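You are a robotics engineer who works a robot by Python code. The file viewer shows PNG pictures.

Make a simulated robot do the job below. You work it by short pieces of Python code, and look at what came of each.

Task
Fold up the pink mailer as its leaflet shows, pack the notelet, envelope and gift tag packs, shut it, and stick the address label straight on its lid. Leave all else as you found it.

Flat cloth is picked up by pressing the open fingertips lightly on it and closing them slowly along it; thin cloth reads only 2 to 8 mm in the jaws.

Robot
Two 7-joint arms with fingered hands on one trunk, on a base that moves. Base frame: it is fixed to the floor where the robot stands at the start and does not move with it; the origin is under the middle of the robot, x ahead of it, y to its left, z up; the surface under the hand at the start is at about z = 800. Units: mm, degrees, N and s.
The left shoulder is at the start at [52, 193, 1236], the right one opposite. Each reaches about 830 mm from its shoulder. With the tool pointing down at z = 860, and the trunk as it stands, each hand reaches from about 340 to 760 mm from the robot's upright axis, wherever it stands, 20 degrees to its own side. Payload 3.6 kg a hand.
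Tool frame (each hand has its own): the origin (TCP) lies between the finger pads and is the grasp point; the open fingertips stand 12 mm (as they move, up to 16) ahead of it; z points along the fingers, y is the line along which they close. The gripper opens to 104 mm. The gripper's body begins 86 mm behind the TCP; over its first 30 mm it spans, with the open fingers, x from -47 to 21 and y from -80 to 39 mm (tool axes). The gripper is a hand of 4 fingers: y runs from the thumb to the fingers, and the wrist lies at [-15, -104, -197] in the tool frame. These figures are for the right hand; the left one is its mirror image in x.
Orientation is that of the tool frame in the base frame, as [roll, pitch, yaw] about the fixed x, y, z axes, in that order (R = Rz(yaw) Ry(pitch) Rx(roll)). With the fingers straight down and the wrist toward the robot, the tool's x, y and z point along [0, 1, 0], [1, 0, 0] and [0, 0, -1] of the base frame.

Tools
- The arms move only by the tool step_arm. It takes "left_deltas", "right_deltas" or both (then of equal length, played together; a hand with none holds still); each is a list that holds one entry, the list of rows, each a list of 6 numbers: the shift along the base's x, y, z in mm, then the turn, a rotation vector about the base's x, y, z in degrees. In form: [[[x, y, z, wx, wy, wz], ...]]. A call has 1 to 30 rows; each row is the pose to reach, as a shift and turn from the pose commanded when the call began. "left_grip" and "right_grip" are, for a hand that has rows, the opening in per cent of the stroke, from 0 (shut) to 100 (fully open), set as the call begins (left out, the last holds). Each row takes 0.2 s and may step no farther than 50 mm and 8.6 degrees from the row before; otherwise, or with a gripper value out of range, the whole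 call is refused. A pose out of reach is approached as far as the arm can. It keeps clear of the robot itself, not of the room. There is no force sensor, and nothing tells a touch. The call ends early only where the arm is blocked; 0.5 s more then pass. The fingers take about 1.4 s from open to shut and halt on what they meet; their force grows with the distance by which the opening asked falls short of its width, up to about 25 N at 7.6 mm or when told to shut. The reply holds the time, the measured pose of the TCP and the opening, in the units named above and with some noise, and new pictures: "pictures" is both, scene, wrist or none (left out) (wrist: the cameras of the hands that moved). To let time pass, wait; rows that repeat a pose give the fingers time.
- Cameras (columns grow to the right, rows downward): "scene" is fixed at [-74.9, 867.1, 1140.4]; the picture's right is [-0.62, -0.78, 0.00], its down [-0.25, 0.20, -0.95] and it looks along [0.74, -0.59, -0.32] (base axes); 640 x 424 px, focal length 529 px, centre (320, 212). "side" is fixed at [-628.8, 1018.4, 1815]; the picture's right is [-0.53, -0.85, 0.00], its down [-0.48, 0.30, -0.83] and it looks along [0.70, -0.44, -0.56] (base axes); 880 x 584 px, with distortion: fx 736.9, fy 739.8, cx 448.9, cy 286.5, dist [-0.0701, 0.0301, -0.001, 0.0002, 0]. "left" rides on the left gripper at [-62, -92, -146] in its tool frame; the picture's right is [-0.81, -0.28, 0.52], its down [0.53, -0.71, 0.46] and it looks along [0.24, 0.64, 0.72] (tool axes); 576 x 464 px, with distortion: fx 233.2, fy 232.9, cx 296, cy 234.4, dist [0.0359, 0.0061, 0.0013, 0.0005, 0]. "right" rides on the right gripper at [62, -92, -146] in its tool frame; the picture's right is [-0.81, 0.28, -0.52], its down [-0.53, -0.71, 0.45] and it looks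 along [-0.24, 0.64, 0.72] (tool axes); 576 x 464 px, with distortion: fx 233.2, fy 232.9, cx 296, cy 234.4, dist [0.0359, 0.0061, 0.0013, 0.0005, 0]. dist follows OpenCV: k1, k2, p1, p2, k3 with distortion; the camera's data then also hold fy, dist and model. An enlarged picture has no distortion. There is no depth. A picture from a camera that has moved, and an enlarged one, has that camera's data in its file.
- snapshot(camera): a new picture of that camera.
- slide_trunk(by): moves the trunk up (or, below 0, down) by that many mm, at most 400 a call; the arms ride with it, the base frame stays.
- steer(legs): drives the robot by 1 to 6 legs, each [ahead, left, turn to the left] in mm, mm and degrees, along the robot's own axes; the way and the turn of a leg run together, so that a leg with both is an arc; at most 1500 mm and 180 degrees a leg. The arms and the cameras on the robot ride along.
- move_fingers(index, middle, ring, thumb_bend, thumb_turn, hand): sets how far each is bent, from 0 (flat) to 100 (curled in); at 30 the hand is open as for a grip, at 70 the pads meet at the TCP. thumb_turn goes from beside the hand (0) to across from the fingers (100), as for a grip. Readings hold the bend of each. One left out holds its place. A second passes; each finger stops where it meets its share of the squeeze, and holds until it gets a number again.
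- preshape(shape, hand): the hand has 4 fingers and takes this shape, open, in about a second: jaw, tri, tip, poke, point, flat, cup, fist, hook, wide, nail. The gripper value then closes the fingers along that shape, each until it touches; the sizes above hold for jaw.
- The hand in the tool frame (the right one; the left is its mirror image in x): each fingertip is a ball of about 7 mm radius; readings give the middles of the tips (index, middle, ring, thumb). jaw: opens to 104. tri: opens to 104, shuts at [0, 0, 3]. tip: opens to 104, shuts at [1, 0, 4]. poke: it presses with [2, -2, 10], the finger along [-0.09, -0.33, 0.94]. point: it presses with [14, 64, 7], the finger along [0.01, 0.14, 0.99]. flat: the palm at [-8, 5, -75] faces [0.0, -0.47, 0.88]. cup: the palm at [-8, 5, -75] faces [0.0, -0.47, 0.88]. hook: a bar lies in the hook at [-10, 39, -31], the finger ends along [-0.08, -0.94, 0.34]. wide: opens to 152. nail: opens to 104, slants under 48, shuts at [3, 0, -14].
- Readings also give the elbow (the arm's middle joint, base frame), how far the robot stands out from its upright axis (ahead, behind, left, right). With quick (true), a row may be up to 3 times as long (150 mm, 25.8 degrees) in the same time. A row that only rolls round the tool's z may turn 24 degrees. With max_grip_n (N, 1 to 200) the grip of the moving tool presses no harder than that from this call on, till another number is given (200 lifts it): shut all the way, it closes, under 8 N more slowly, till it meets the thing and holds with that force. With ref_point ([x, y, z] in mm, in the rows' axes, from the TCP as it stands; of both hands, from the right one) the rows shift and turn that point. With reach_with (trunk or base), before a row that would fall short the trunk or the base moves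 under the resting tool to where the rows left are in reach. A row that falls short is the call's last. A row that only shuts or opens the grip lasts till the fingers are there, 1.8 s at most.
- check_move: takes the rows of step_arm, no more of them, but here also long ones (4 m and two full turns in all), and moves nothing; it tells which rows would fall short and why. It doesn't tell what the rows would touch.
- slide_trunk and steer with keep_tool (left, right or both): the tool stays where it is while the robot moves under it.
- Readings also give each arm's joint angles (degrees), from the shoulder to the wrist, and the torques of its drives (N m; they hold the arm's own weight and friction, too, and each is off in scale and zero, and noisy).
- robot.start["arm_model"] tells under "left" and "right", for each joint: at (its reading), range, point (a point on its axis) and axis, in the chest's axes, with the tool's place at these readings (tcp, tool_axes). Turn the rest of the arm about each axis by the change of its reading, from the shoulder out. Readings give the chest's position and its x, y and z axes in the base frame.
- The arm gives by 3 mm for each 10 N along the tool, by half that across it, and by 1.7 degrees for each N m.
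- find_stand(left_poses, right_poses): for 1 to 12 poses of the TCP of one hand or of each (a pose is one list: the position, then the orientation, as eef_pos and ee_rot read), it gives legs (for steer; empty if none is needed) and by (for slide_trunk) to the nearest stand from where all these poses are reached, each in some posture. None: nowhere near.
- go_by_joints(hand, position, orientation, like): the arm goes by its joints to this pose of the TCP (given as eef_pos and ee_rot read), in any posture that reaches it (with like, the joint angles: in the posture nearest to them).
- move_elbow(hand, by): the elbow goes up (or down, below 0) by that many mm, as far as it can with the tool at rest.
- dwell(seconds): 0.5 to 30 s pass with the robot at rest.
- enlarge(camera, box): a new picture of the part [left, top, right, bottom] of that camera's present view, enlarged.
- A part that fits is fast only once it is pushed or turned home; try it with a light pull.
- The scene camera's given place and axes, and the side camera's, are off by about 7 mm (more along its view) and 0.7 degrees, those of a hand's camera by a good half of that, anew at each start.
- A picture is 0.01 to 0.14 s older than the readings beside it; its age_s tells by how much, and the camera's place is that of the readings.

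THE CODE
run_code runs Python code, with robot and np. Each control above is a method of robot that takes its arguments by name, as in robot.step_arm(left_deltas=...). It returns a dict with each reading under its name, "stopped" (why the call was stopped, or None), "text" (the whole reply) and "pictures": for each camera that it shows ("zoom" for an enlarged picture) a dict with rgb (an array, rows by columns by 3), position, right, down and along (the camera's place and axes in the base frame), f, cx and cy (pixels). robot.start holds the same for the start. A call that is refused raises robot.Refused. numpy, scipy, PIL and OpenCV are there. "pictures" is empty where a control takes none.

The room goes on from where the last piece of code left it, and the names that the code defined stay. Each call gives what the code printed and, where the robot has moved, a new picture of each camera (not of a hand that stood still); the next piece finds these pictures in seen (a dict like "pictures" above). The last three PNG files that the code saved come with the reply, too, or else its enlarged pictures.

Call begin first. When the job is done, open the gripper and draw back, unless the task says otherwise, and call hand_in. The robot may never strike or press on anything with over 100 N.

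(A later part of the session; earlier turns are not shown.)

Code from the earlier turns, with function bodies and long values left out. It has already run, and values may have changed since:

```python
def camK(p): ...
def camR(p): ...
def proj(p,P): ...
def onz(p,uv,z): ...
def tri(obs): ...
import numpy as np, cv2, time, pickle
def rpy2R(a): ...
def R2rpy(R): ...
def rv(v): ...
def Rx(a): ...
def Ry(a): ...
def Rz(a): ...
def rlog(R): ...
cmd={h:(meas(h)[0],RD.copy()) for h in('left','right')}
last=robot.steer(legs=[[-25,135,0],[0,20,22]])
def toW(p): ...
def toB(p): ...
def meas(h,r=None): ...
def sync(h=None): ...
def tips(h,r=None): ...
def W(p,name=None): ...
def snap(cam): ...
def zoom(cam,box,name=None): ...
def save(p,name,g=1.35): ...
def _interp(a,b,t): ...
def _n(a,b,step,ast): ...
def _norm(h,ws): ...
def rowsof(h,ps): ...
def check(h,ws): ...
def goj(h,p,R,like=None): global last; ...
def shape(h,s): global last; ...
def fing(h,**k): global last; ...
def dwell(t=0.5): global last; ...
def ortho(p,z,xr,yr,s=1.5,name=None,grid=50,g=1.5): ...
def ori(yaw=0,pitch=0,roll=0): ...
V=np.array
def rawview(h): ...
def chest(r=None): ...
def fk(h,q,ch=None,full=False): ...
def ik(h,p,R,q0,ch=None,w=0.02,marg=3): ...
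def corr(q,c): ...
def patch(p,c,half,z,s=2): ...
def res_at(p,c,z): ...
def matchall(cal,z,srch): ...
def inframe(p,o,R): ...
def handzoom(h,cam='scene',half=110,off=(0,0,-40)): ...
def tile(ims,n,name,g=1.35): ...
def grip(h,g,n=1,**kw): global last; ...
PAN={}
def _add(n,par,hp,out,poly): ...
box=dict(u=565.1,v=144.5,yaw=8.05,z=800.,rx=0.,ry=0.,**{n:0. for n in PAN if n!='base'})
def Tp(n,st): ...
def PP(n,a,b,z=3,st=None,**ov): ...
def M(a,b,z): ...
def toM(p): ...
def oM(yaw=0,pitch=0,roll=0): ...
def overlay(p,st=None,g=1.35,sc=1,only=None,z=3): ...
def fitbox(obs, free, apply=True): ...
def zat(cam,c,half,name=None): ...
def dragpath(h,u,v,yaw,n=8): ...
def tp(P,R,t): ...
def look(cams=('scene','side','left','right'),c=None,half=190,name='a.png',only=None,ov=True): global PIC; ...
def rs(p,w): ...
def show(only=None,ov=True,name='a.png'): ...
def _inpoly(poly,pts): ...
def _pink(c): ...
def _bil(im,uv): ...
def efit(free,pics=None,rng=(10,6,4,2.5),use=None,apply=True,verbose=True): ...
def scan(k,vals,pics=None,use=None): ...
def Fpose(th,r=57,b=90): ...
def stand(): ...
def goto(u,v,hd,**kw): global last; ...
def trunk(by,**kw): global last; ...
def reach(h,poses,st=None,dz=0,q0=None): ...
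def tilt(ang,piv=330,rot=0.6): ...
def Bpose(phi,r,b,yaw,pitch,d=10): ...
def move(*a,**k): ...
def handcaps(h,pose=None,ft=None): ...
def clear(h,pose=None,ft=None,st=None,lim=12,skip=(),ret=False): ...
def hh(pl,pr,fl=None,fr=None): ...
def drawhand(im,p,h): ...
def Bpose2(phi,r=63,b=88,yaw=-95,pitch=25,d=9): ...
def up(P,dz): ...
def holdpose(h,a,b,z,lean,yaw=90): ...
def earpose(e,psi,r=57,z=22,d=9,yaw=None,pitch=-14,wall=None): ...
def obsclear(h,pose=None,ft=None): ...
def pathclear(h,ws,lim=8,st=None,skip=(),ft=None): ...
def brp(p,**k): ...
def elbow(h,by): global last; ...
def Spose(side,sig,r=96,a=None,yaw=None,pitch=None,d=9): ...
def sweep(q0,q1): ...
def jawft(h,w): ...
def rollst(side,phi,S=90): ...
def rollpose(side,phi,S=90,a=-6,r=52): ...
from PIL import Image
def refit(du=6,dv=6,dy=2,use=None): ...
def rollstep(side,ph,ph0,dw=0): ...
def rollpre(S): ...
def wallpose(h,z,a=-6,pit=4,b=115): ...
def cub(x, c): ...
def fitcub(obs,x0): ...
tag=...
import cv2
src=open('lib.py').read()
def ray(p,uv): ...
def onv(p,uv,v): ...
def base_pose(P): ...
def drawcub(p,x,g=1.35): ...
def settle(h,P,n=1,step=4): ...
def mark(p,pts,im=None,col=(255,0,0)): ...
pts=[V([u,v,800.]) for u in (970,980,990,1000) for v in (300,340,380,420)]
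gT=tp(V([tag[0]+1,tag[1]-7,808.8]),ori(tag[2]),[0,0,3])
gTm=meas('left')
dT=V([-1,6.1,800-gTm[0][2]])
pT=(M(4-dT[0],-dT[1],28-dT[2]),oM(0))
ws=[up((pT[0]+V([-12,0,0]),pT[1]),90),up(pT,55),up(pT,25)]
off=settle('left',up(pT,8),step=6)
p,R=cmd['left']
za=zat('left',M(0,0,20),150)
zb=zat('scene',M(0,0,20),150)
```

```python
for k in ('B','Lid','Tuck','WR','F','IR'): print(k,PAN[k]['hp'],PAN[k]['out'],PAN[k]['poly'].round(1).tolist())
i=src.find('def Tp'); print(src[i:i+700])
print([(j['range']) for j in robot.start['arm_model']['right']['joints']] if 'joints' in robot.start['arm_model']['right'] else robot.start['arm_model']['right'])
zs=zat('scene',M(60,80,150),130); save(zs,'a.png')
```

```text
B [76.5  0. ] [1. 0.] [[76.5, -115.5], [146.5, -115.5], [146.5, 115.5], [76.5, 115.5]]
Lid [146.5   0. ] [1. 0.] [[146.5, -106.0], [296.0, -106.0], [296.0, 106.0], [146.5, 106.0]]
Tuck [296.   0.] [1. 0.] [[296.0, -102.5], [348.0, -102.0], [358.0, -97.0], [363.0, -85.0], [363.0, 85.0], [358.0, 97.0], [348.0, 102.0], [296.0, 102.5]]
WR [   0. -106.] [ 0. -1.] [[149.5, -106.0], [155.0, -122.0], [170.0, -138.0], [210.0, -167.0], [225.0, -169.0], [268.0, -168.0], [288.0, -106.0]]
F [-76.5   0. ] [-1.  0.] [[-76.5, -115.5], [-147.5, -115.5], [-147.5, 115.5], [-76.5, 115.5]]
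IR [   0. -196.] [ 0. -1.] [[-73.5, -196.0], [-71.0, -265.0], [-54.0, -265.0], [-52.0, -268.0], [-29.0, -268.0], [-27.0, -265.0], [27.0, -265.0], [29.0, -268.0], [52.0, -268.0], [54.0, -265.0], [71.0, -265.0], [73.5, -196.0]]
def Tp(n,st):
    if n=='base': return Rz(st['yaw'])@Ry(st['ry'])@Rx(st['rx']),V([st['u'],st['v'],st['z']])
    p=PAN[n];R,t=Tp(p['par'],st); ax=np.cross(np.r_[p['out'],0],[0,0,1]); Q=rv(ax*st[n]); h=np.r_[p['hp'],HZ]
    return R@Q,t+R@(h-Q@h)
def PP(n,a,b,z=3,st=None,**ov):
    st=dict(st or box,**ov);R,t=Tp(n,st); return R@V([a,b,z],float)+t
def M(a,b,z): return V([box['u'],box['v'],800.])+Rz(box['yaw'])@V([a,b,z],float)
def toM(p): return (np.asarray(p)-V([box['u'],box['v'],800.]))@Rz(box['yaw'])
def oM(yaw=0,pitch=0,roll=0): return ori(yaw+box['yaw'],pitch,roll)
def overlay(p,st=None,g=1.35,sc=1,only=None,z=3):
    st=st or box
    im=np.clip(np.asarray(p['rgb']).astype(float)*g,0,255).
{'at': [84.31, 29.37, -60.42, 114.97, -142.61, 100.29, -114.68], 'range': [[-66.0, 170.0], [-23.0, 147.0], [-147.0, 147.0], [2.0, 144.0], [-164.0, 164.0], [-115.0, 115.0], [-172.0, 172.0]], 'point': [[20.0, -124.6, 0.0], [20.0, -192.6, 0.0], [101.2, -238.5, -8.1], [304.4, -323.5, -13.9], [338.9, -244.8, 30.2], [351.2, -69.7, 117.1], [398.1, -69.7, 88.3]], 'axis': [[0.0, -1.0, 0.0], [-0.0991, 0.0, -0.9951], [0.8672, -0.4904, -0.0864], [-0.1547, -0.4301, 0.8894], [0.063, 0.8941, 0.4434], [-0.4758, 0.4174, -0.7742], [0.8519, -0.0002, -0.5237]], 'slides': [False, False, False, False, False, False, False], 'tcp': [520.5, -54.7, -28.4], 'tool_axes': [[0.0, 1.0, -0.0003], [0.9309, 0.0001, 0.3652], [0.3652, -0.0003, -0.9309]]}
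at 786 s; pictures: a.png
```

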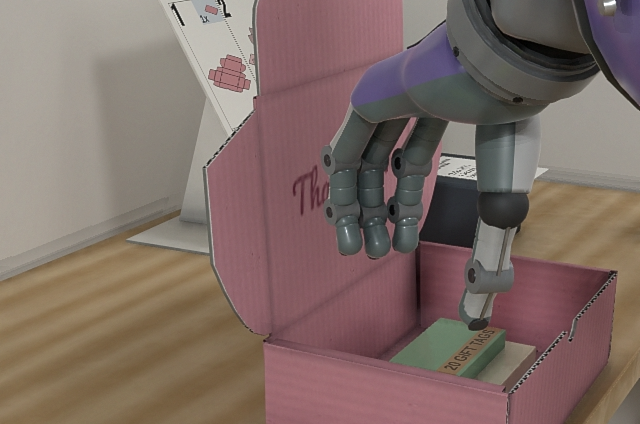

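```python
def frame(y,z):
    y=V(y,float);z=V(z,float);return np.c_[np.cross(y,z),y,z]
def tuckpose(th,thh=None,r=44,b=-5,t=0,bias=0,**ov):
    thh=np.interp(th,[0,30,100],[8,30,84]) if thh is None else thh
    P=PP('Tuck',296+r,b,1.5,Tuck=th,**ov); R=Tp('Tuck',dict(box,Tuck=thh,**ov))[0]@frame([0,0,-1],[-np.cos(np.radians(t)),np.sin(np.radians(t)),0])
    return tp(P-V([0,0,bias]),R,[0,0,3.5])
def flappose(side,th,thh=None,t=40,r=40,h=110,back=0,bias=0,**ov):
    s=1 if side=='L' else -1;k='W'+side
    thh=np.interp(th,[0,30,95],[8,30,72]) if thh is None else thh
    P=PP(k,146.5+h,s*(106+r),1.5,**{k:th},**ov);t=np.radians(t)
    R=Tp(k,dict(box,**{k:thh},**ov))[0]@frame([0,0,-1],[-np.sin(t),-s*np.cos(t),0])
    return tp(P-V([0,0,bias]),R,[0,0,3.5+back])
box.update(WL=0,WR=0,Tuck=0,Lid=0.5)
for th in (0,30,60,100): print('tuck',th,clear('right',tuckpose(th),jawft('right',3),st=dict(box,Tuck=th),lim=15))
for th in (0,40,70,95):
    st=dict(box,Tuck=72,WL=th,WR=th); print('flap',th,clear('right',flappose('R',th),jawft('right',3),st=st,lim=15),hh(flappose('L',th),flappose('R',th),jawft('left',3),jawft('right',3)))
for L in (25,50):
    st=dict(box,Tuck=72,WL=95,WR=95,Lid=L); print('lid',L,clear('right',flappose('R',95,Lid=L),jawft('right',3),st=st,lim=20))
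q0=[20,35,10,110,40,-70,0]
for st in [(68,157,0),(20,166,0),(20,260,0)]:
    print(st); reach('right',[tuckpose(th) for th in (0,30,60,100)],st=st,q0=q0)
for st in [(68,157,0),(10,166,0)]:
    print(st); reach('right',[flappose('R',th) for th in (0,40,70,95)]+[flappose('R',95,Lid=L) for L in (25,50)],st=st,q0=q0)
```

```text
tuck 0 Tuck-t3:-1 Tuck-m3:0 Tuck-i3:0 Tuck-r3:0 Tuck-i2:3 Tuck-r2:3 Tuck-m2:8 Tuck-t2:12
tuck 30 Tuck-t3:-1 Tuck-i3:0 Tuck-m3:0 Tuck-r3:1 Tuck-i2:6 Tuck-r2:6 Tuck-t2:9 Tuck-m2:10
tuck 60 Tuck-t3:-1 Tuck-m3:0 Tuck-i3:0 Tuck-r3:1 Tuck-t2:7 Tuck-i2:8 Tuck-r2:9 Tuck-m2:12
tuck 100 Tuck-t3:-1 Tuck-i3:0 Tuck-m3:0 Tuck-r3:1 Tuck-t2:4 Tuck-i2:11 Tuck-r2:11 Tuck-m2:13
flap 0 WR-r3:-2 WR-m3:-1 WR-t3:-1 WR-i3:1 WR-i2:5 WR-m2:8 WR-r2:8 WR-t2:11 ('i3', 'i3', 272)
flap 40 WR-t3:-1 WR-i3:0 WR-m3:0 WR-r3:2 WR-i2:7 WR-t2:9 WR-r2:11 WR-m2:11 ('t3', 't3', 249)
flap 70 WR-i3:-1 WR-t3:-1 WR-m3:1 WR-r3:6 WR-t2:6 WR-i2:8 WR-m2:14 WR-r2:15 ('cam', 'cam', 130)
flap 95 WR-i3:-2 WR-t3:-1 WR-m3:2 WR-t2:3 WR-r3:8 WR-i2:9 ('wrist', 'wrist', 12)
lid 25 WR-i3:-2 WR-t3:-1 WR-m3:2 WR-t2:3 WR-r3:8 WR-i2:9 WR-m2:15 WR-r2:18
lid 50 WR-i3:-2 WR-t3:-1 WR-m3:2 WR-t2:3 WR-r3:8 WR-i2:9 TR-r3:14 SR-r3:15 TR-r2:15 WR-m2:15 SR-r2:16 IR-r3:16 WR-r2:18 IR-r2:19 FR-r3:20
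(68, 157, 0)
right tcp [ 613.7  163.  1068.3] err 0.0 [  66   -7  -29  103   -5 -110   28] elbow [ 355.9   14.5 1038.7] wrist [ 492.9  147.8 1256. ]
right tcp [ 590.2  162.9 1063.3] err 0.0 [ 53   1 -41 121 -19 -95  35] elbow [305.6 -27.7 985.5] wrist [ 407.8  147.4 1192. ]
right tcp [ 572.1  162.8 1047.2] err 0.0 [ 43  13 -55 124 -45 -74  54] elbow [249.8 -85.4 956.2] wrist [ 353.9  147.  1093.9]
right tcp [ 564.5  162.7 1016.2] err 0.0 [ 47  21 -75 103 -89 -75  98] elbow [ 257.4 -125.2  969.4] wrist [353.3 146.7 944.3]
(20, 166, 0)
right tcp [ 613.7  163.  1068.3] err 0.0 [  71   -7  -26   92   -3 -103   26] elbow [ 324.5   19.3 1058.8] wrist [ 492.9  147.8 1256. ]
right tcp [ 590.2  162.9 1063.3] err 0.0 [ 56   1 -36 112 -16 -88  33] elbow [271.6 -16.9 996.5] wrist [ 407.8  147.4 1192. ]
right tcp [ 572.1  162.8 1047.2] err 0.0 [ 44  10 -47 117 -41 -66  51] elbow [209.1 -63.5 957.9] wrist [ 353.9  147.  1093.9]
right tcp [ 564.5  162.7 1016.2] err 0.0 [ 48  19 -69  96 -88 -69 103] elbow [ 219.5 -108.4  972.4] wrist [353.3 146.7 944.3]
(20, 260, 0)
right tcp [ 613.7  163.  1068.3] err 0.0 [  69    5  -20  100    7 -104   21] elbow [ 320.2   46.6 1047. ] wrist [ 492.9  147.8 1256. ]
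right tcp [ 590.2  162.9 1063.3] err 0.0 [ 52  11 -25 120  -5 -86  26] elbow [252.2  17.5 985.4] wrist [ 407.8  147.4 1192. ]
right tcp [ 572.1  162.8 1047.2] err 0.0 [ 33  15 -28 125 -29 -54  39] elbow [157.3  -3.2 943.7] wrist [ 353.9  147.  1093.9]
right tcp [ 564.5  162.7 1016.2] err 0.0 [ 38  31 -54 104 -93 -59 110] elbow [169.8 -75.2 974.2] wrist [353.3 146.7 944.3]
(68, 157, 0)
right tcp [609.9  19.1 984. ] err 0.0 [ 39  12   6 107  46 -80  33] elbow [ 242.8 -110.4  958.2] wrist [ 491.1 -125.8 1106.2]
right tcp [582.9  28.9 985.4] err 0.0 [ 27  -3   2 128   7 -79  53] elbow [183.3 -22.5 931.4] wrist [ 410.1  -38.8 1110.4]
right tcp [570.4  46.5 986.1] err 0.0 [ 22 -15 -10 131 -26 -76  67] elbow [153.   47.8 938.9] wrist [ 385.2   42.1 1111.6]
right tcp [567.7  64.3 986.2] err 0.0 [ 22 -20 -21 124 -52 -79  87] elbow [152.2  76.4 948.7] wrist [ 388.8  113.4 1111.3]
right tcp [523.6  64.1 960.8] err 0.0 [  5  -3 -30 123 -72 -56 130] elbow [ 56.2 -10.8 932.6] wrist [ 308.9  112.9 1000.6]
right tcp [493.5  63.9 918.5] err 26.7 [ 16  18 -54 106 -90 -79 169] elbow [ 112.2 -115.4  933.9] wrist [278.4 118.8 897.6]
(10, 166, 0)
right tcp [609.9  19.1 984. ] err 0.0 [ 49  12   5  92  46 -77  28] elbow [231.1 -97.1 982.3] wrist [ 491.  -125.8 1106.2]
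right tcp [582.9  28.9 985.4] err 0.0 [ 37  -3   4 115   8 -76  51] elbow [173.6 -14.7 945.4] wrist [ 410.1  -38.8 1110.4]
right tcp [570.4  46.5 986.1] err 0.0 [ 32 -15  -4 119 -23 -74  67] elbow [146.6  53.2 948.1] wrist [ 385.2   42.1 1111.6]
right tcp [567.7  64.3 986.2] err 0.0 [ 32 -20 -14 113 -48 -77  87] elbow [145.4  82.2 957.8] wrist [ 388.8  113.4 1111.3]
right tcp [523.6  64.1 960.8] err 0.0 [ 13  -8 -23 115 -66 -51 125] elbow [ 43.5  21.8 929.6] wrist [ 308.9  112.9 1000.6]
right tcp [493.5  63.9 918.5] err 26.8 [ 17  11 -41 101 -90 -65 169] elbow [ 61.  -74.2 927.5] wrist [277.4 116.1 900.5]
at 786 s; pictures: none, as the robot has not moved
```

```python
goto(25,190,0)
print(meas('left')[0],meas('right')[0])
def backoff(P,d): return (P[0]-P[1][:,2]*d,P[1])
t0=tuckpose(0,12)
wr=[(V([420,-60,1010.]),ori(20,20)),(V([540,120,1110.]),ori(0,20)),backoff(t0,45),t0]
print(pathclear('right',wr,10))
print(check('right',wr+[tuckpose(th) for th in (30,60,100)]))
wl=[wallpose('left',115,a=-30),wallpose('left',45,a=-30)]
print(check('left',wl))
```

```text
stand [ 27.6 187.3  -0.2] None []
[429.2 372.3 959.6] [ 312.2 -216.5  949.1]
('', {'disp': 208, 'label': 189})
right hand would fall short: row 2 (row 2: joint 4 at its end (1 is at the shoulder); short by 235.0 mm and 20.0 degrees; another posture of the arm reaches the last pose; with reach_with the robot looks for a place from which the rows are in reach)
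right fingertips at the last pose, as now bent (base frame): [[469.0, 375.0, 1064.0], [475.0, 359.0, 1064.0], [478.0, 342.0, 1065.0], [456.0, 362.0, 968.0]]
every row is in reach
left fingertips at the last pose, as now bent (base frame): [[358.0, 411.0, 848.0], [373.0, 418.0, 848.0], [388.0, 424.0, 852.0], [334.0, 483.0, 843.0]]
at 787 s; pictures: scene, right, left, side
```

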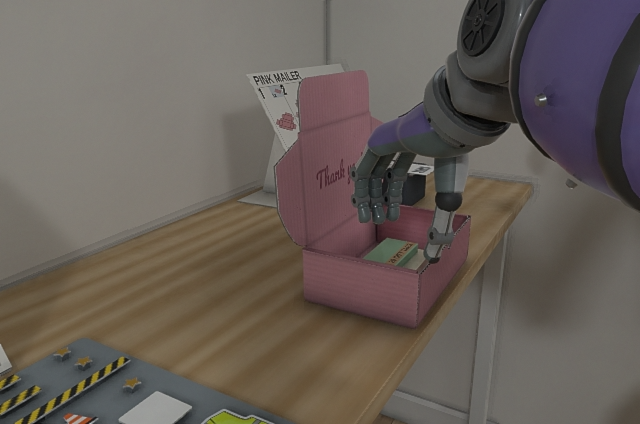

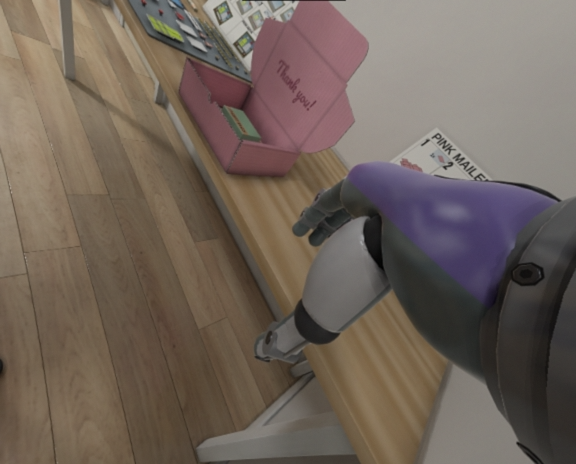

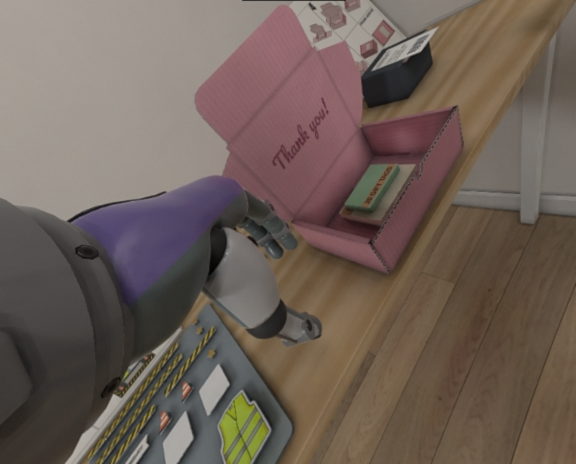

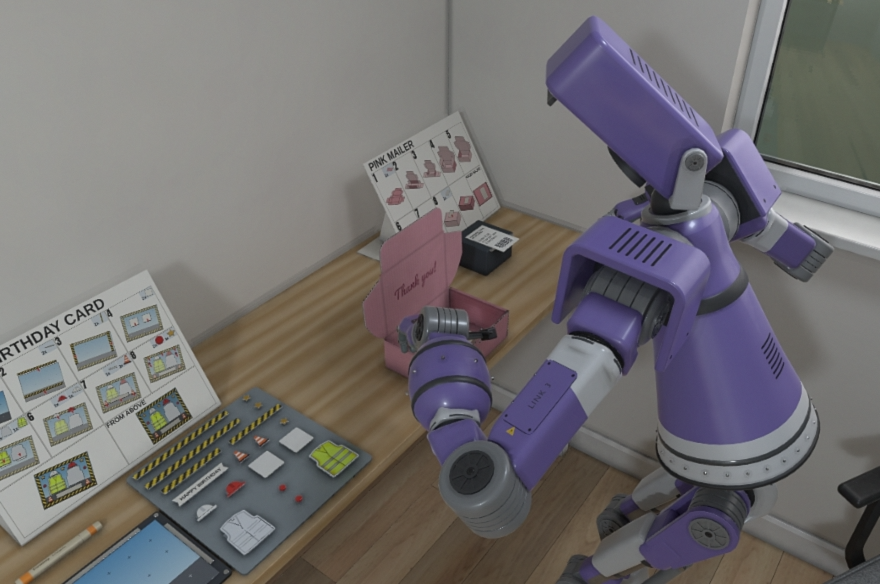

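```python
wr=[(V([490,-160,965.]),ori(20,12)),(V([575,-90,1040.]),ori(10,14)),(V([605,0,1120.]),ori(0,14)),backoff(t0,50)]
print(pathclear('right',wr,15))
print(check('right',wr+[t0]+[tuckpose(th) for th in (30,60,100)]))
```

```text
('', {'disp': 116, 'label': 99})
every row is in reach
right fingertips at the last pose, as now bent (base frame): [[469.0, 375.0, 1064.0], [475.0, 359.0, 1064.0], [478.0, 342.0, 1065.0], [456.0, 362.0, 968.0]]
at 787 s; pictures: scene, side
```

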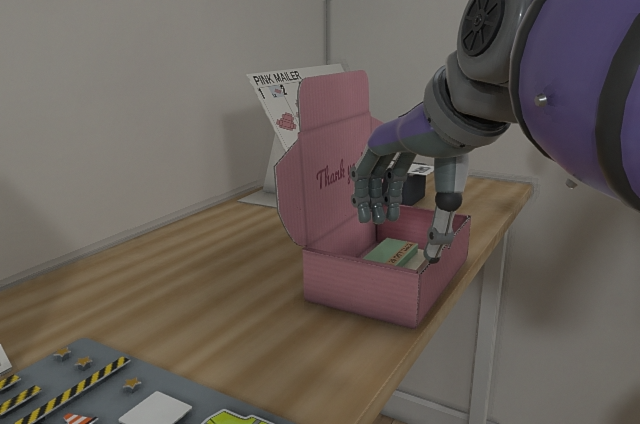

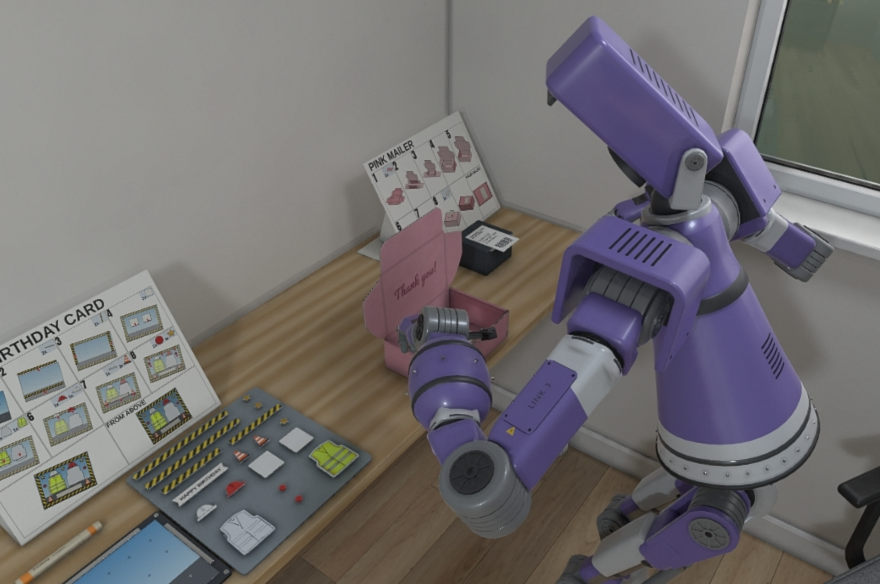

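```python
move(right=wr,step=28,rg=35)
look(c=M(40,0,140),half=220,ov=False); efit(['u','v','yaw','B','Lid'],rng=(6,4,2.5)); efit(['Tuck','WL','WR'],rng=(4,2.5))
show(); print(toW(last['right_elbow']))
```

```text
right at [ 607.1  166.  1119.5] err [1.3 2.9 1.8] [0.  0.  0.2] w 36.4 J [  85   12  -44  101   22 -105   47]
{'u': 521.9, 'v': 167.6, 'yaw': 0.3, 'B': 88.9, 'Lid': -3.0} {'F': '52/57', 'B': '4/5', 'Lid': '4/6', 'Tuck': '83/100', 'FL': '1/3', 'BL': '5/8', 'SL': '38/40', 'TL': '4/4', 'WL': '44/68', 'BR': '0/1', 'SR': '14/17', 'IR': '22/24', 'WR': '50/73', 'base': '17/19', 'TR': '2/3'}
{'Tuck': 0.2, 'WL': 0.3, 'WR': 0.2} {'F': '52/56', 'B': '3/4', 'Lid': '4/5', 'Tuck': '82/101', 'FL': '1/3', 'BL': '5/8', 'SL': '36/38', 'TL': '4/4', 'WL': '42/69', 'BR': '0/1', 'SR': '13/18', 'IR': '23/23', 'WR': '48/69', 'base': '19/21', 'TR': '3/3'}
[ 365.   -53.7 1120.8]
at 792 s; pictures: scene, right, side, a.png
```

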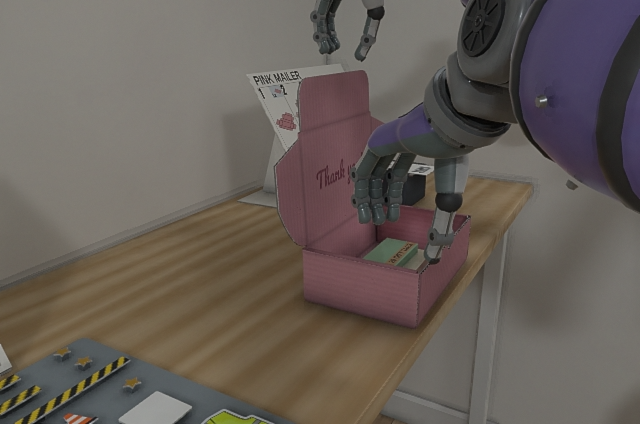

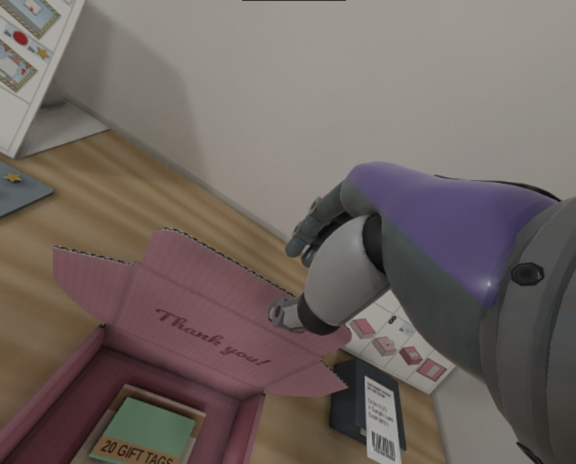

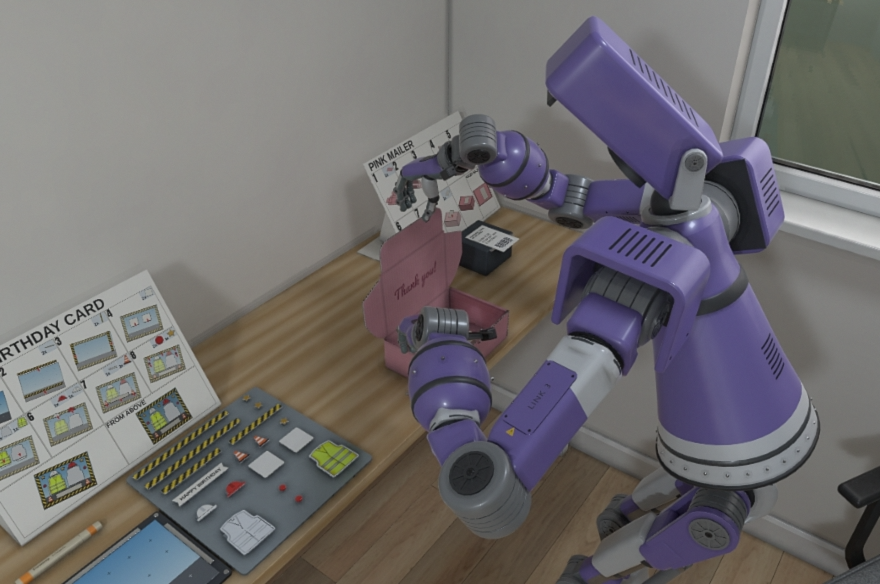

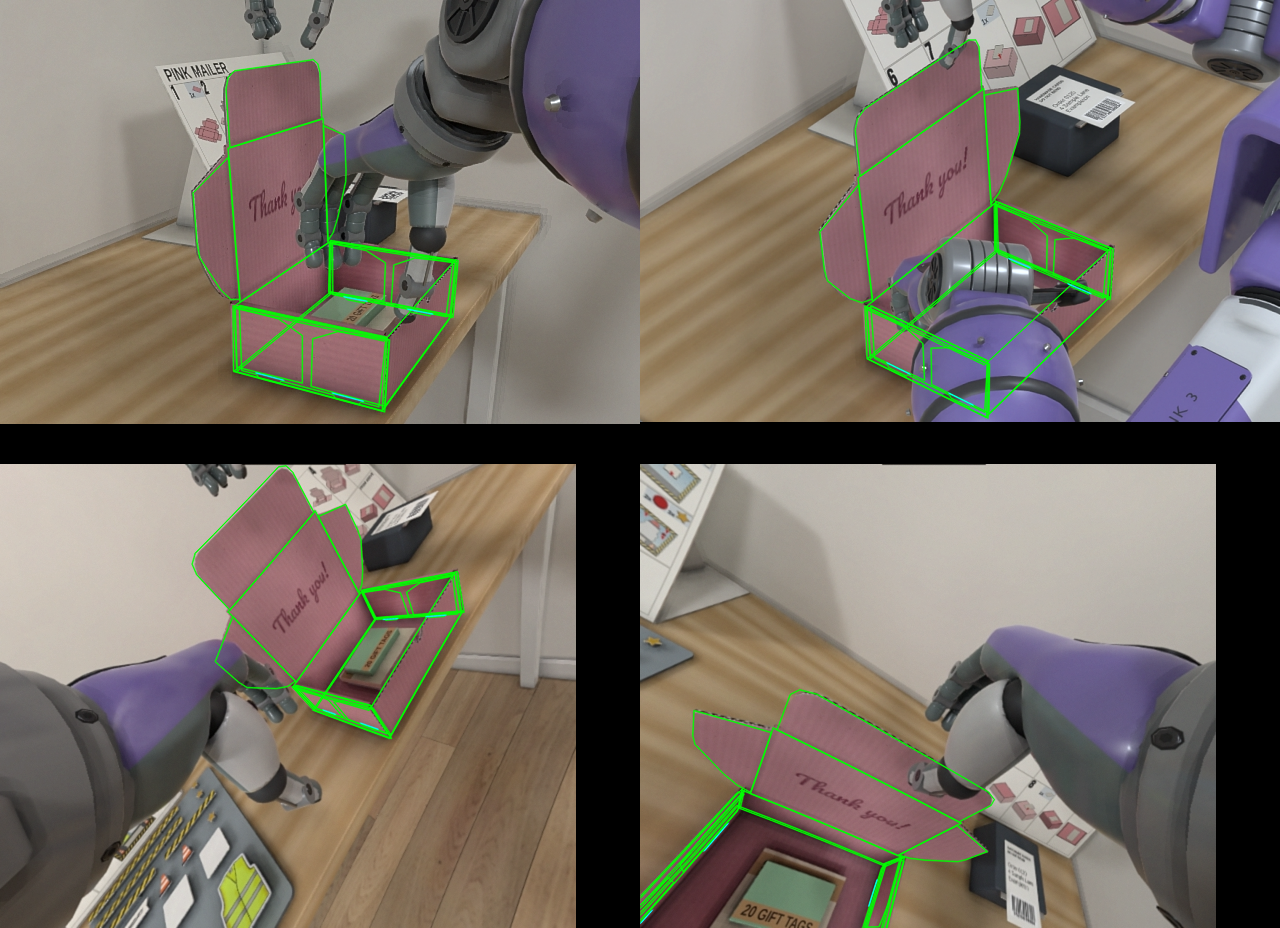

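```python
t0=tuckpose(0,10)
move(left=[wallpose('left',115,a=-30),wallpose('left',45,a=-30)],step=22,lg=40)
grip('left',0,2,max_grip_n=15)
move(left=[wallpose('left',43.5,a=-30)],step=5)
move(right=[backoff(t0,30)],step=12)
offR=settle('right',t0,step=8)
grip('right',0,3,max_grip_n=18)
def addoff(P,o): return (P[0]+o,P[1])
move(right=[addoff(tuckpose(th,bias=1),offR) for th in (7,14,21,28,35)],step=6,ast=5,hold=1)
box['Tuck']=35
look(c=M(40,0,140),half=220,ov=False); efit(['u','v','yaw','Lid','Tuck'],rng=(6,4,2.5))
show()
```

```text
left at [493.7 283.7 850.3] err [2.3 1.  1.8] [-0.   0.1  0.1] w 41.3 J [ 58  35 -45  88  84 -72 -60]
left grip 0 w 4.0 [69.0, 68.0, 69.0, 68.0, 100.0] [[-6.2, 8.5, 4.1], [11.0, 8.7, 3.9], [27.0, 9.4, 0.3], [0.2, -10.4, 2.7]]
left at [492.8 282.  849.5] err [ 1.4 -0.7  2.5] [-0.1 -0.   0. ] w 3.6 J [ 58  35 -45  88  84 -72 -60]
right at [ 612.4  164.9 1099.3] err [2.4 1.2 1.2] [-0.4  0.1  0.1] w 36.4 J [  84   12  -44   97   23 -103   46]
settled right [ 0.2 -0.8 -1.7] offset [ 0.5  0.8 -2.3]
right grip 0 w 0.0 [70.0, 71.0, 71.0, 68.0, 100.0] [[2.0, 2.7, 3.7], [-12.2, 4.5, 3.2], [-27.9, 3.3, 1.1], [0.0, -9.1, 2.1]]
right at [ 585.8  163.9 1064.8] err [-0.7 -0.3  6.4] [ 0.  -0.2 -0.1] w 0.0 J [ 70  21 -55 118  -4 -91  57]
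{'u': 521.8, 'v': 167.6, 'yaw': 0.0, 'Lid': 2.5, 'Tuck': 14.6} {'F': '33/34', 'B': '2/4', 'Tuck': '55/77', 'FL': '4/6', 'BL': '5/6', 'SL': '39/47', 'TL': '5/5', 'WL': '11/24', 'base': '1/2', 'Lid': '1/2', 'IL': '2/2', 'SR': '3/5', 'TR': '3/3', 'IR': '12/12', 'WR': '56/74'}
at 806 s; pictures: scene, right, left, side, a.png
```

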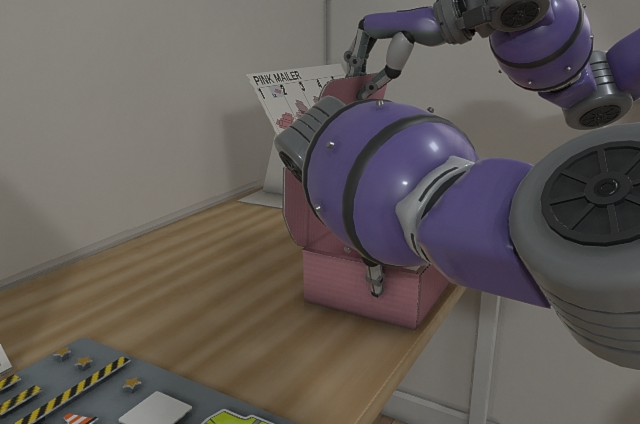

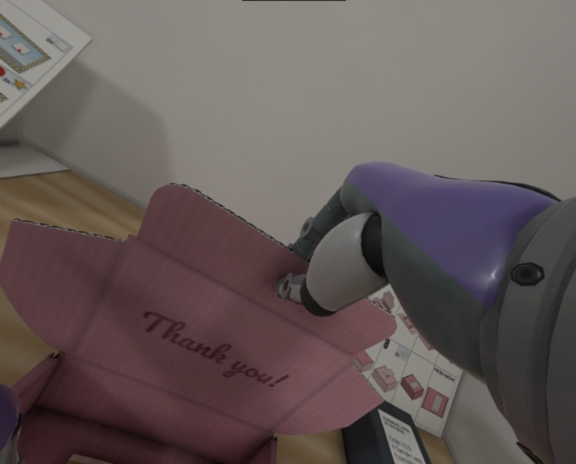

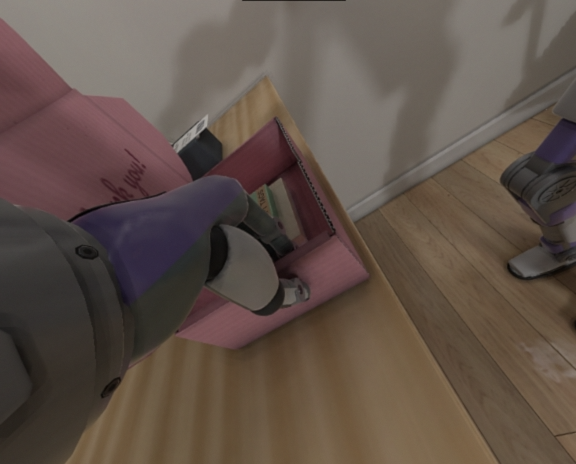

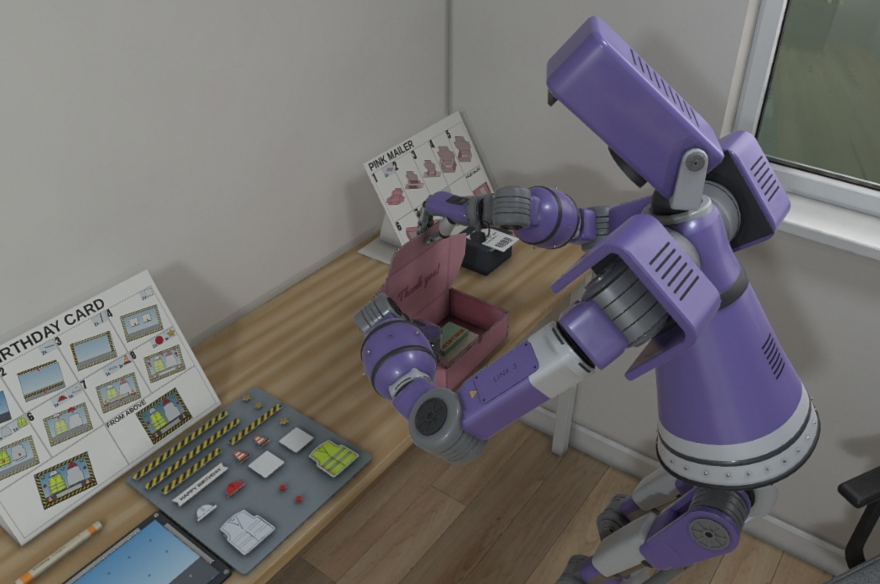

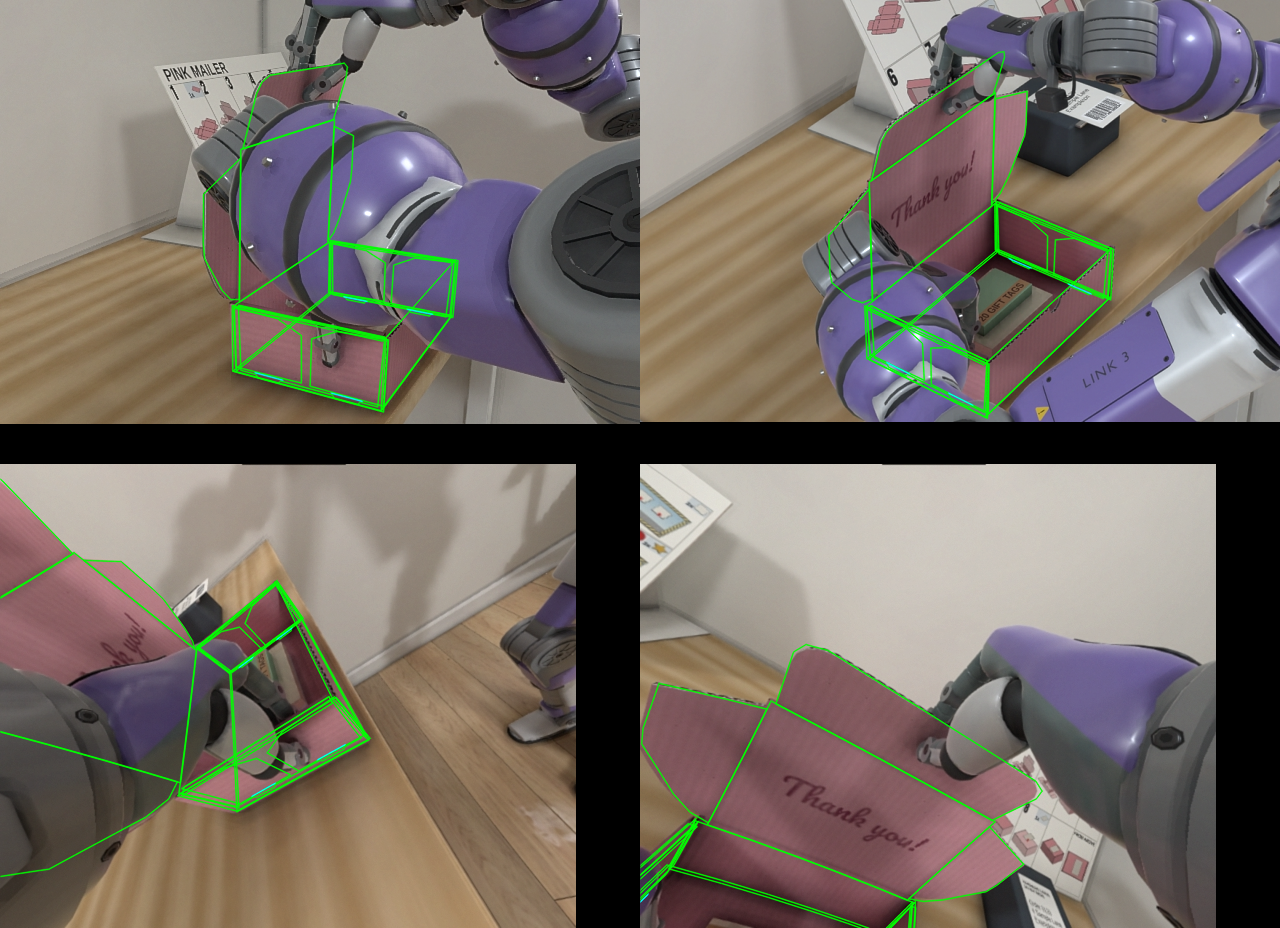

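```python
def tuckgo(ths,**k):
    move(right=[addoff(tuckpose(th,Lid=-3,**k),offR*[1,1,0]) for th in ths],step=5,ast=4,hold=1)
tuckgo([42,49,56])
box['Tuck']=45; box['Lid']=0
look(c=M(40,0,140),half=220,ov=False); scan('Tuck',np.arange(15,70,6)); efit(['u','v','yaw','Lid','Tuck'],rng=(6,4,2.5))
show()
Rt,tt=Tp('Tuck',box); print(((tips('right')-tt)@Rt-[296,0,0]).round(1))
```

```text
right at [ 573.   163.7 1059.1] err [-0.5 -0.2  8.7] [ 0.1 -0.4  0.2] w 0.0 J [ 63  25 -63 122 -27 -82  66]
Tuck [(44, 36.1), (42, 36.0), (13, 33.8), (9, 43.3)]
{'u': 521.9, 'v': 166.9, 'yaw': 0.0, 'Lid': 2.6, 'Tuck': 31.7} {'F': '33/34', 'B': '2/2', 'Tuck': '53/60', 'FL': '5/8', 'BL': '5/5', 'SL': '38/46', 'WL': '13/22', 'base': '6/7', 'Lid': '1/3', 'TL': '2/3', 'SR': '4/4', 'TR': '1/1', 'IR': '19/19', 'WR': '45/56', 'IL': '1/1'}
[[ 40.    3.3  -5. ]
 [ 41.1 -14.1  -6.6]
 [ 44.3 -32.   -5. ]
 [ 40.2  -4.    6.5]]
at 807 s; pictures: scene, right, side, a.png
```

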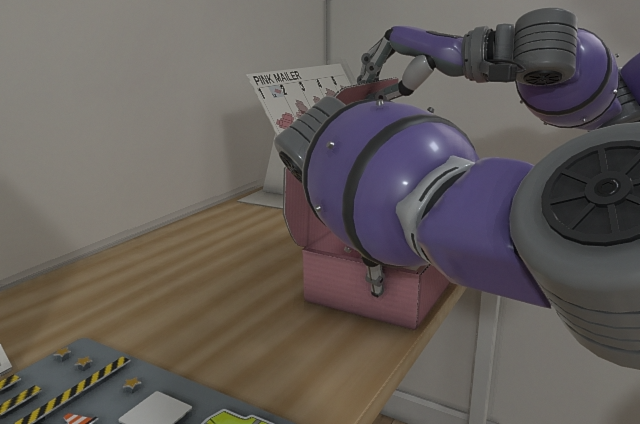

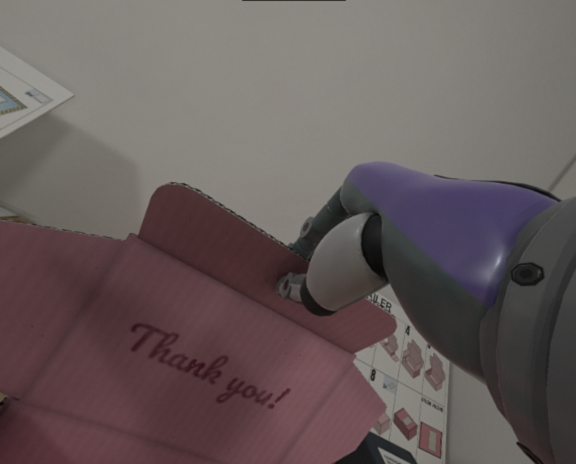

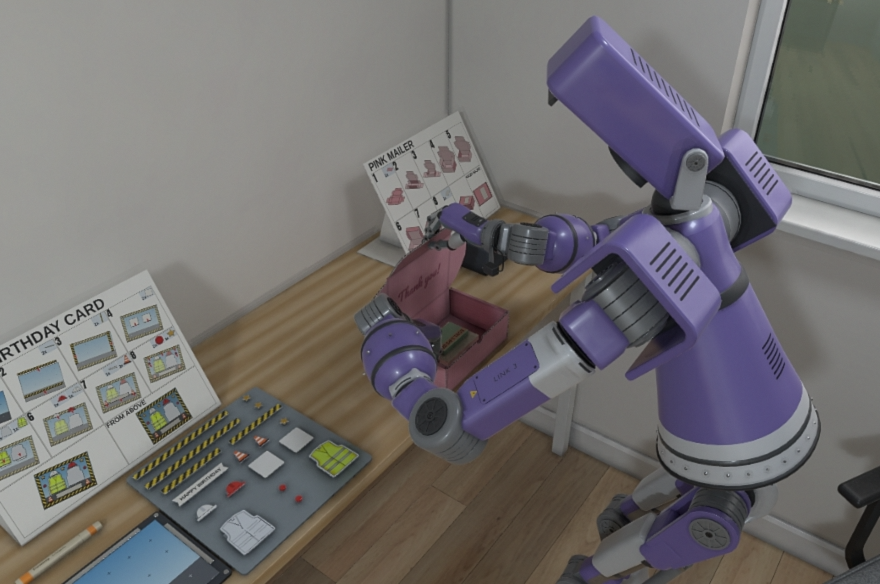

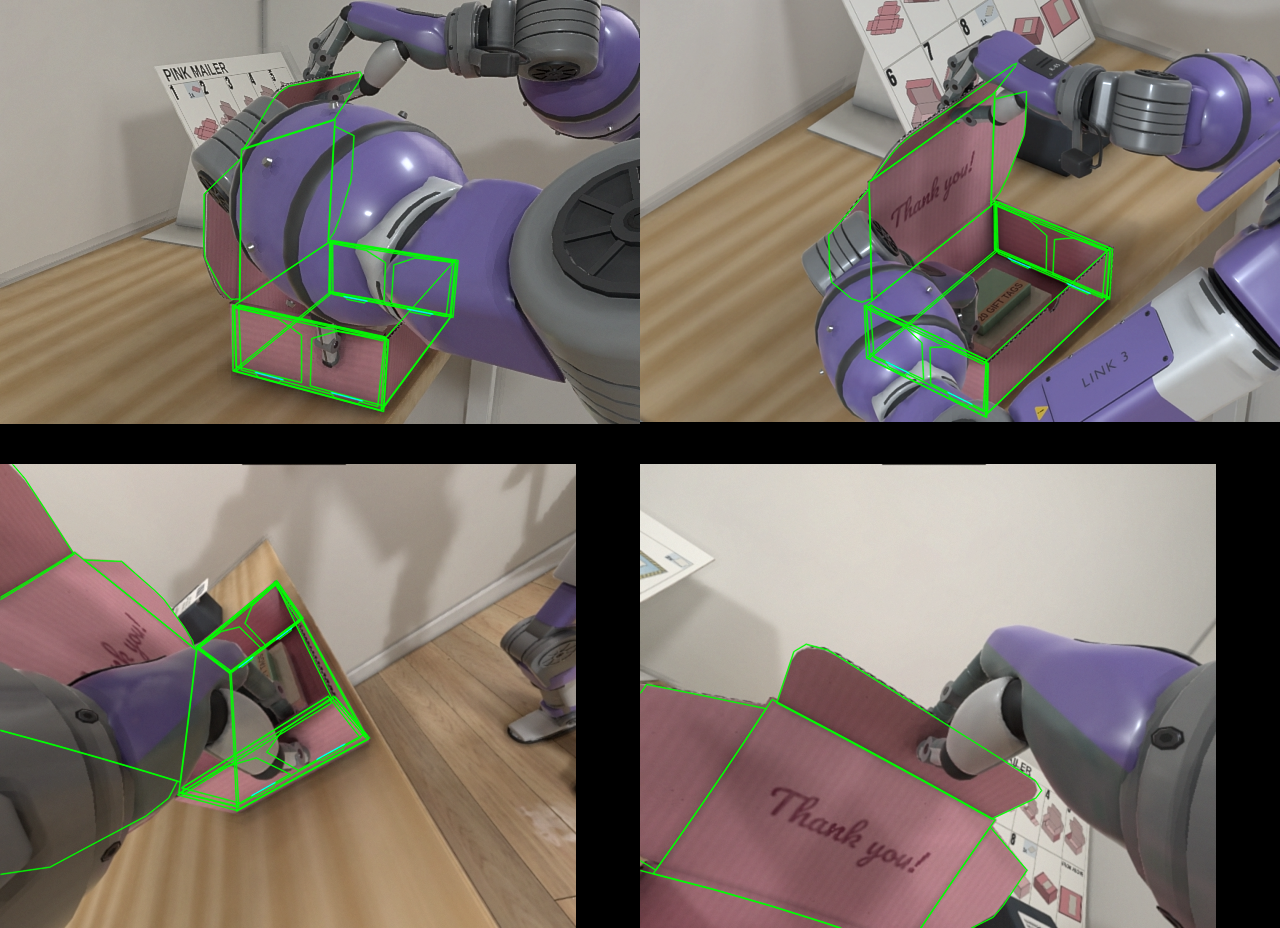

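```python
def relgrasp(h,panel):
    R,t=Tp(panel,box); p,Q=meas(h); return (R.T@(p-t),R.T@Q,panel)
def gpose(g,**ov):
    R,t=Tp(g[2],dict(box,**ov)); return (t+R@g[0],R@g[1])
gR=relgrasp('right','Tuck'); L0,T0=box['Lid'],box['Tuck']
path=[(L0+(-17-L0)*s,T0+(100-T0)*s) for s in np.linspace(0,1,11)]
ws=[gpose(gR,Lid=l,Tuck=t) for l,t in path]
print(check('right',ws))
print(clear('right',ws[-1],st=dict(box,Lid=-17,Tuck=100),lim=30,skip=('Tuck',)),hh(meas('left'),ws[-1]))
move(right=ws[:7],step=8,ast=5,hold=1)
box.update(Lid=path[6][0],Tuck=path[6][1])
look(c=M(40,0,140),half=220,ov=False); efit(['u','v','yaw','Lid','Tuck'],rng=(6,4,2.5)); print(path[6])
show()
```

```text
every row is in reach
right fingertips at the last pose, as now bent (base frame): [[497.0, 388.0, 1027.0], [503.0, 371.0, 1028.0], [507.0, 354.0, 1028.0], [498.0, 381.0, 1015.0]]
F-wrist:-9 F-cam:18 F-flange:30 Lid-t3:30 ('palm', 'cam', 10)
right at [ 584.8  163.9 1043.9] err [-3.   0.2  3. ] [-0.2  0.2  0.5] w 0.0 J [ 57  27 -73 106 -71 -71  96]
{'u': 521.9, 'v': 167.4, 'yaw': 0.3, 'Lid': -7.8, 'Tuck': 67.8} {'F': '30/30', 'FL': '8/11', 'BL': '4/5', 'SL': '42/48', 'TL': '3/3', 'WL': '18/30', 'base': '8/8', 'B': '1/1', 'Lid': '3/4', 'Tuck': '24/36', 'IL': '2/2', 'SR': '2/2', 'IR': '19/19', 'WR': '25/39'}
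(np.float64(-9.160912086239254), np.float64(72.66423386777888))
at 809 s; pictures: scene, right, side, a.png
```

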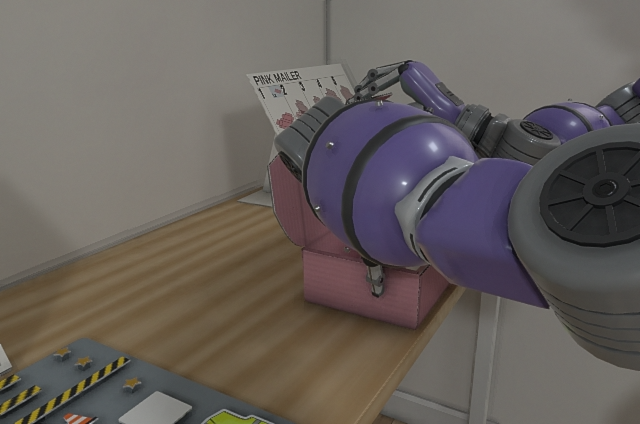

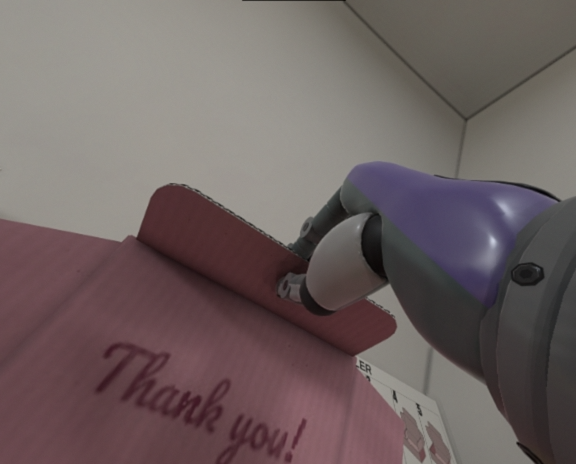

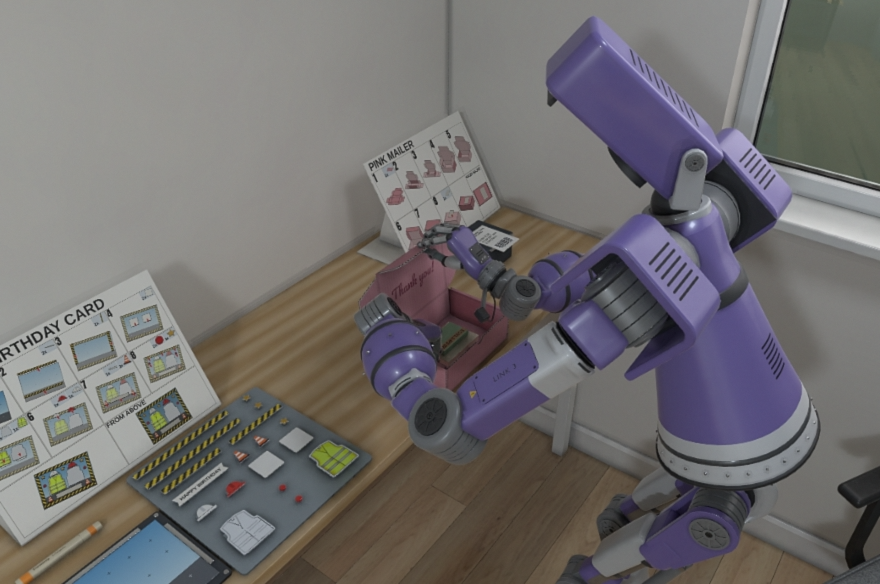

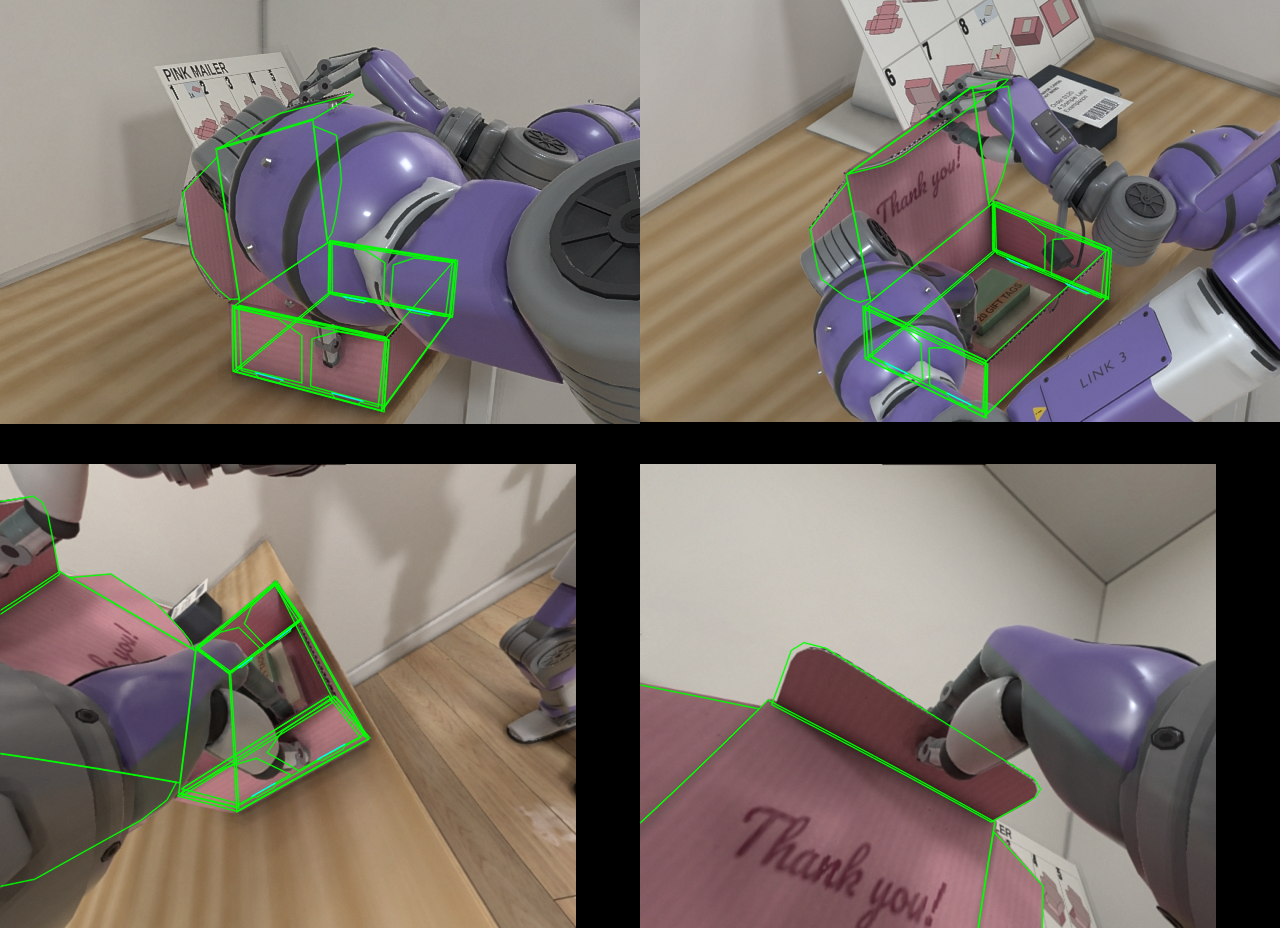

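```python
box.update(Lid=-8.3,Tuck=70)
gR=relgrasp('right','Tuck')
for l,t in [(-8.3,70),(-17,82),(-24,92),(-28,98),(-32,100),(-15,85),(-3,72)]:
    P=gpose(gR,Lid=l,Tuck=t); print(l,t,clear('right',P,st=dict(box,Lid=l,Tuck=t),lim=40,skip=('Tuck','Lid')),hh(meas('left'),P))
path=[(-13,76),(-18,83),(-23,90),(-27,95),(-30,99)]
print(check('right',[gpose(gR,Lid=l,Tuck=t) for l,t in path+[(-15,85),(-3,72)]]))
```

```text
-8.3 70  ('palm', 'cam', 65)
-17 82  ('palm', 'cam', 38)
-24 92 F-wrist:39 ('palm', 'cam', 17)
-28 98 F-wrist:22 ('palm', 'cam', 6)
-32 100 F-wrist:24 ('palm', 'cam', 3)
-15 85  ('palm', 'cam', 30)
-3 72  ('palm', 'cam', 59)
every row is in reach
right fingertips at the last pose, as now bent (base frame): [[465.0, 375.0, 1044.0], [473.0, 360.0, 1045.0], [475.0, 341.0, 1046.0], [465.0, 367.0, 1033.0]]
at 809 s; pictures: scene, side
```

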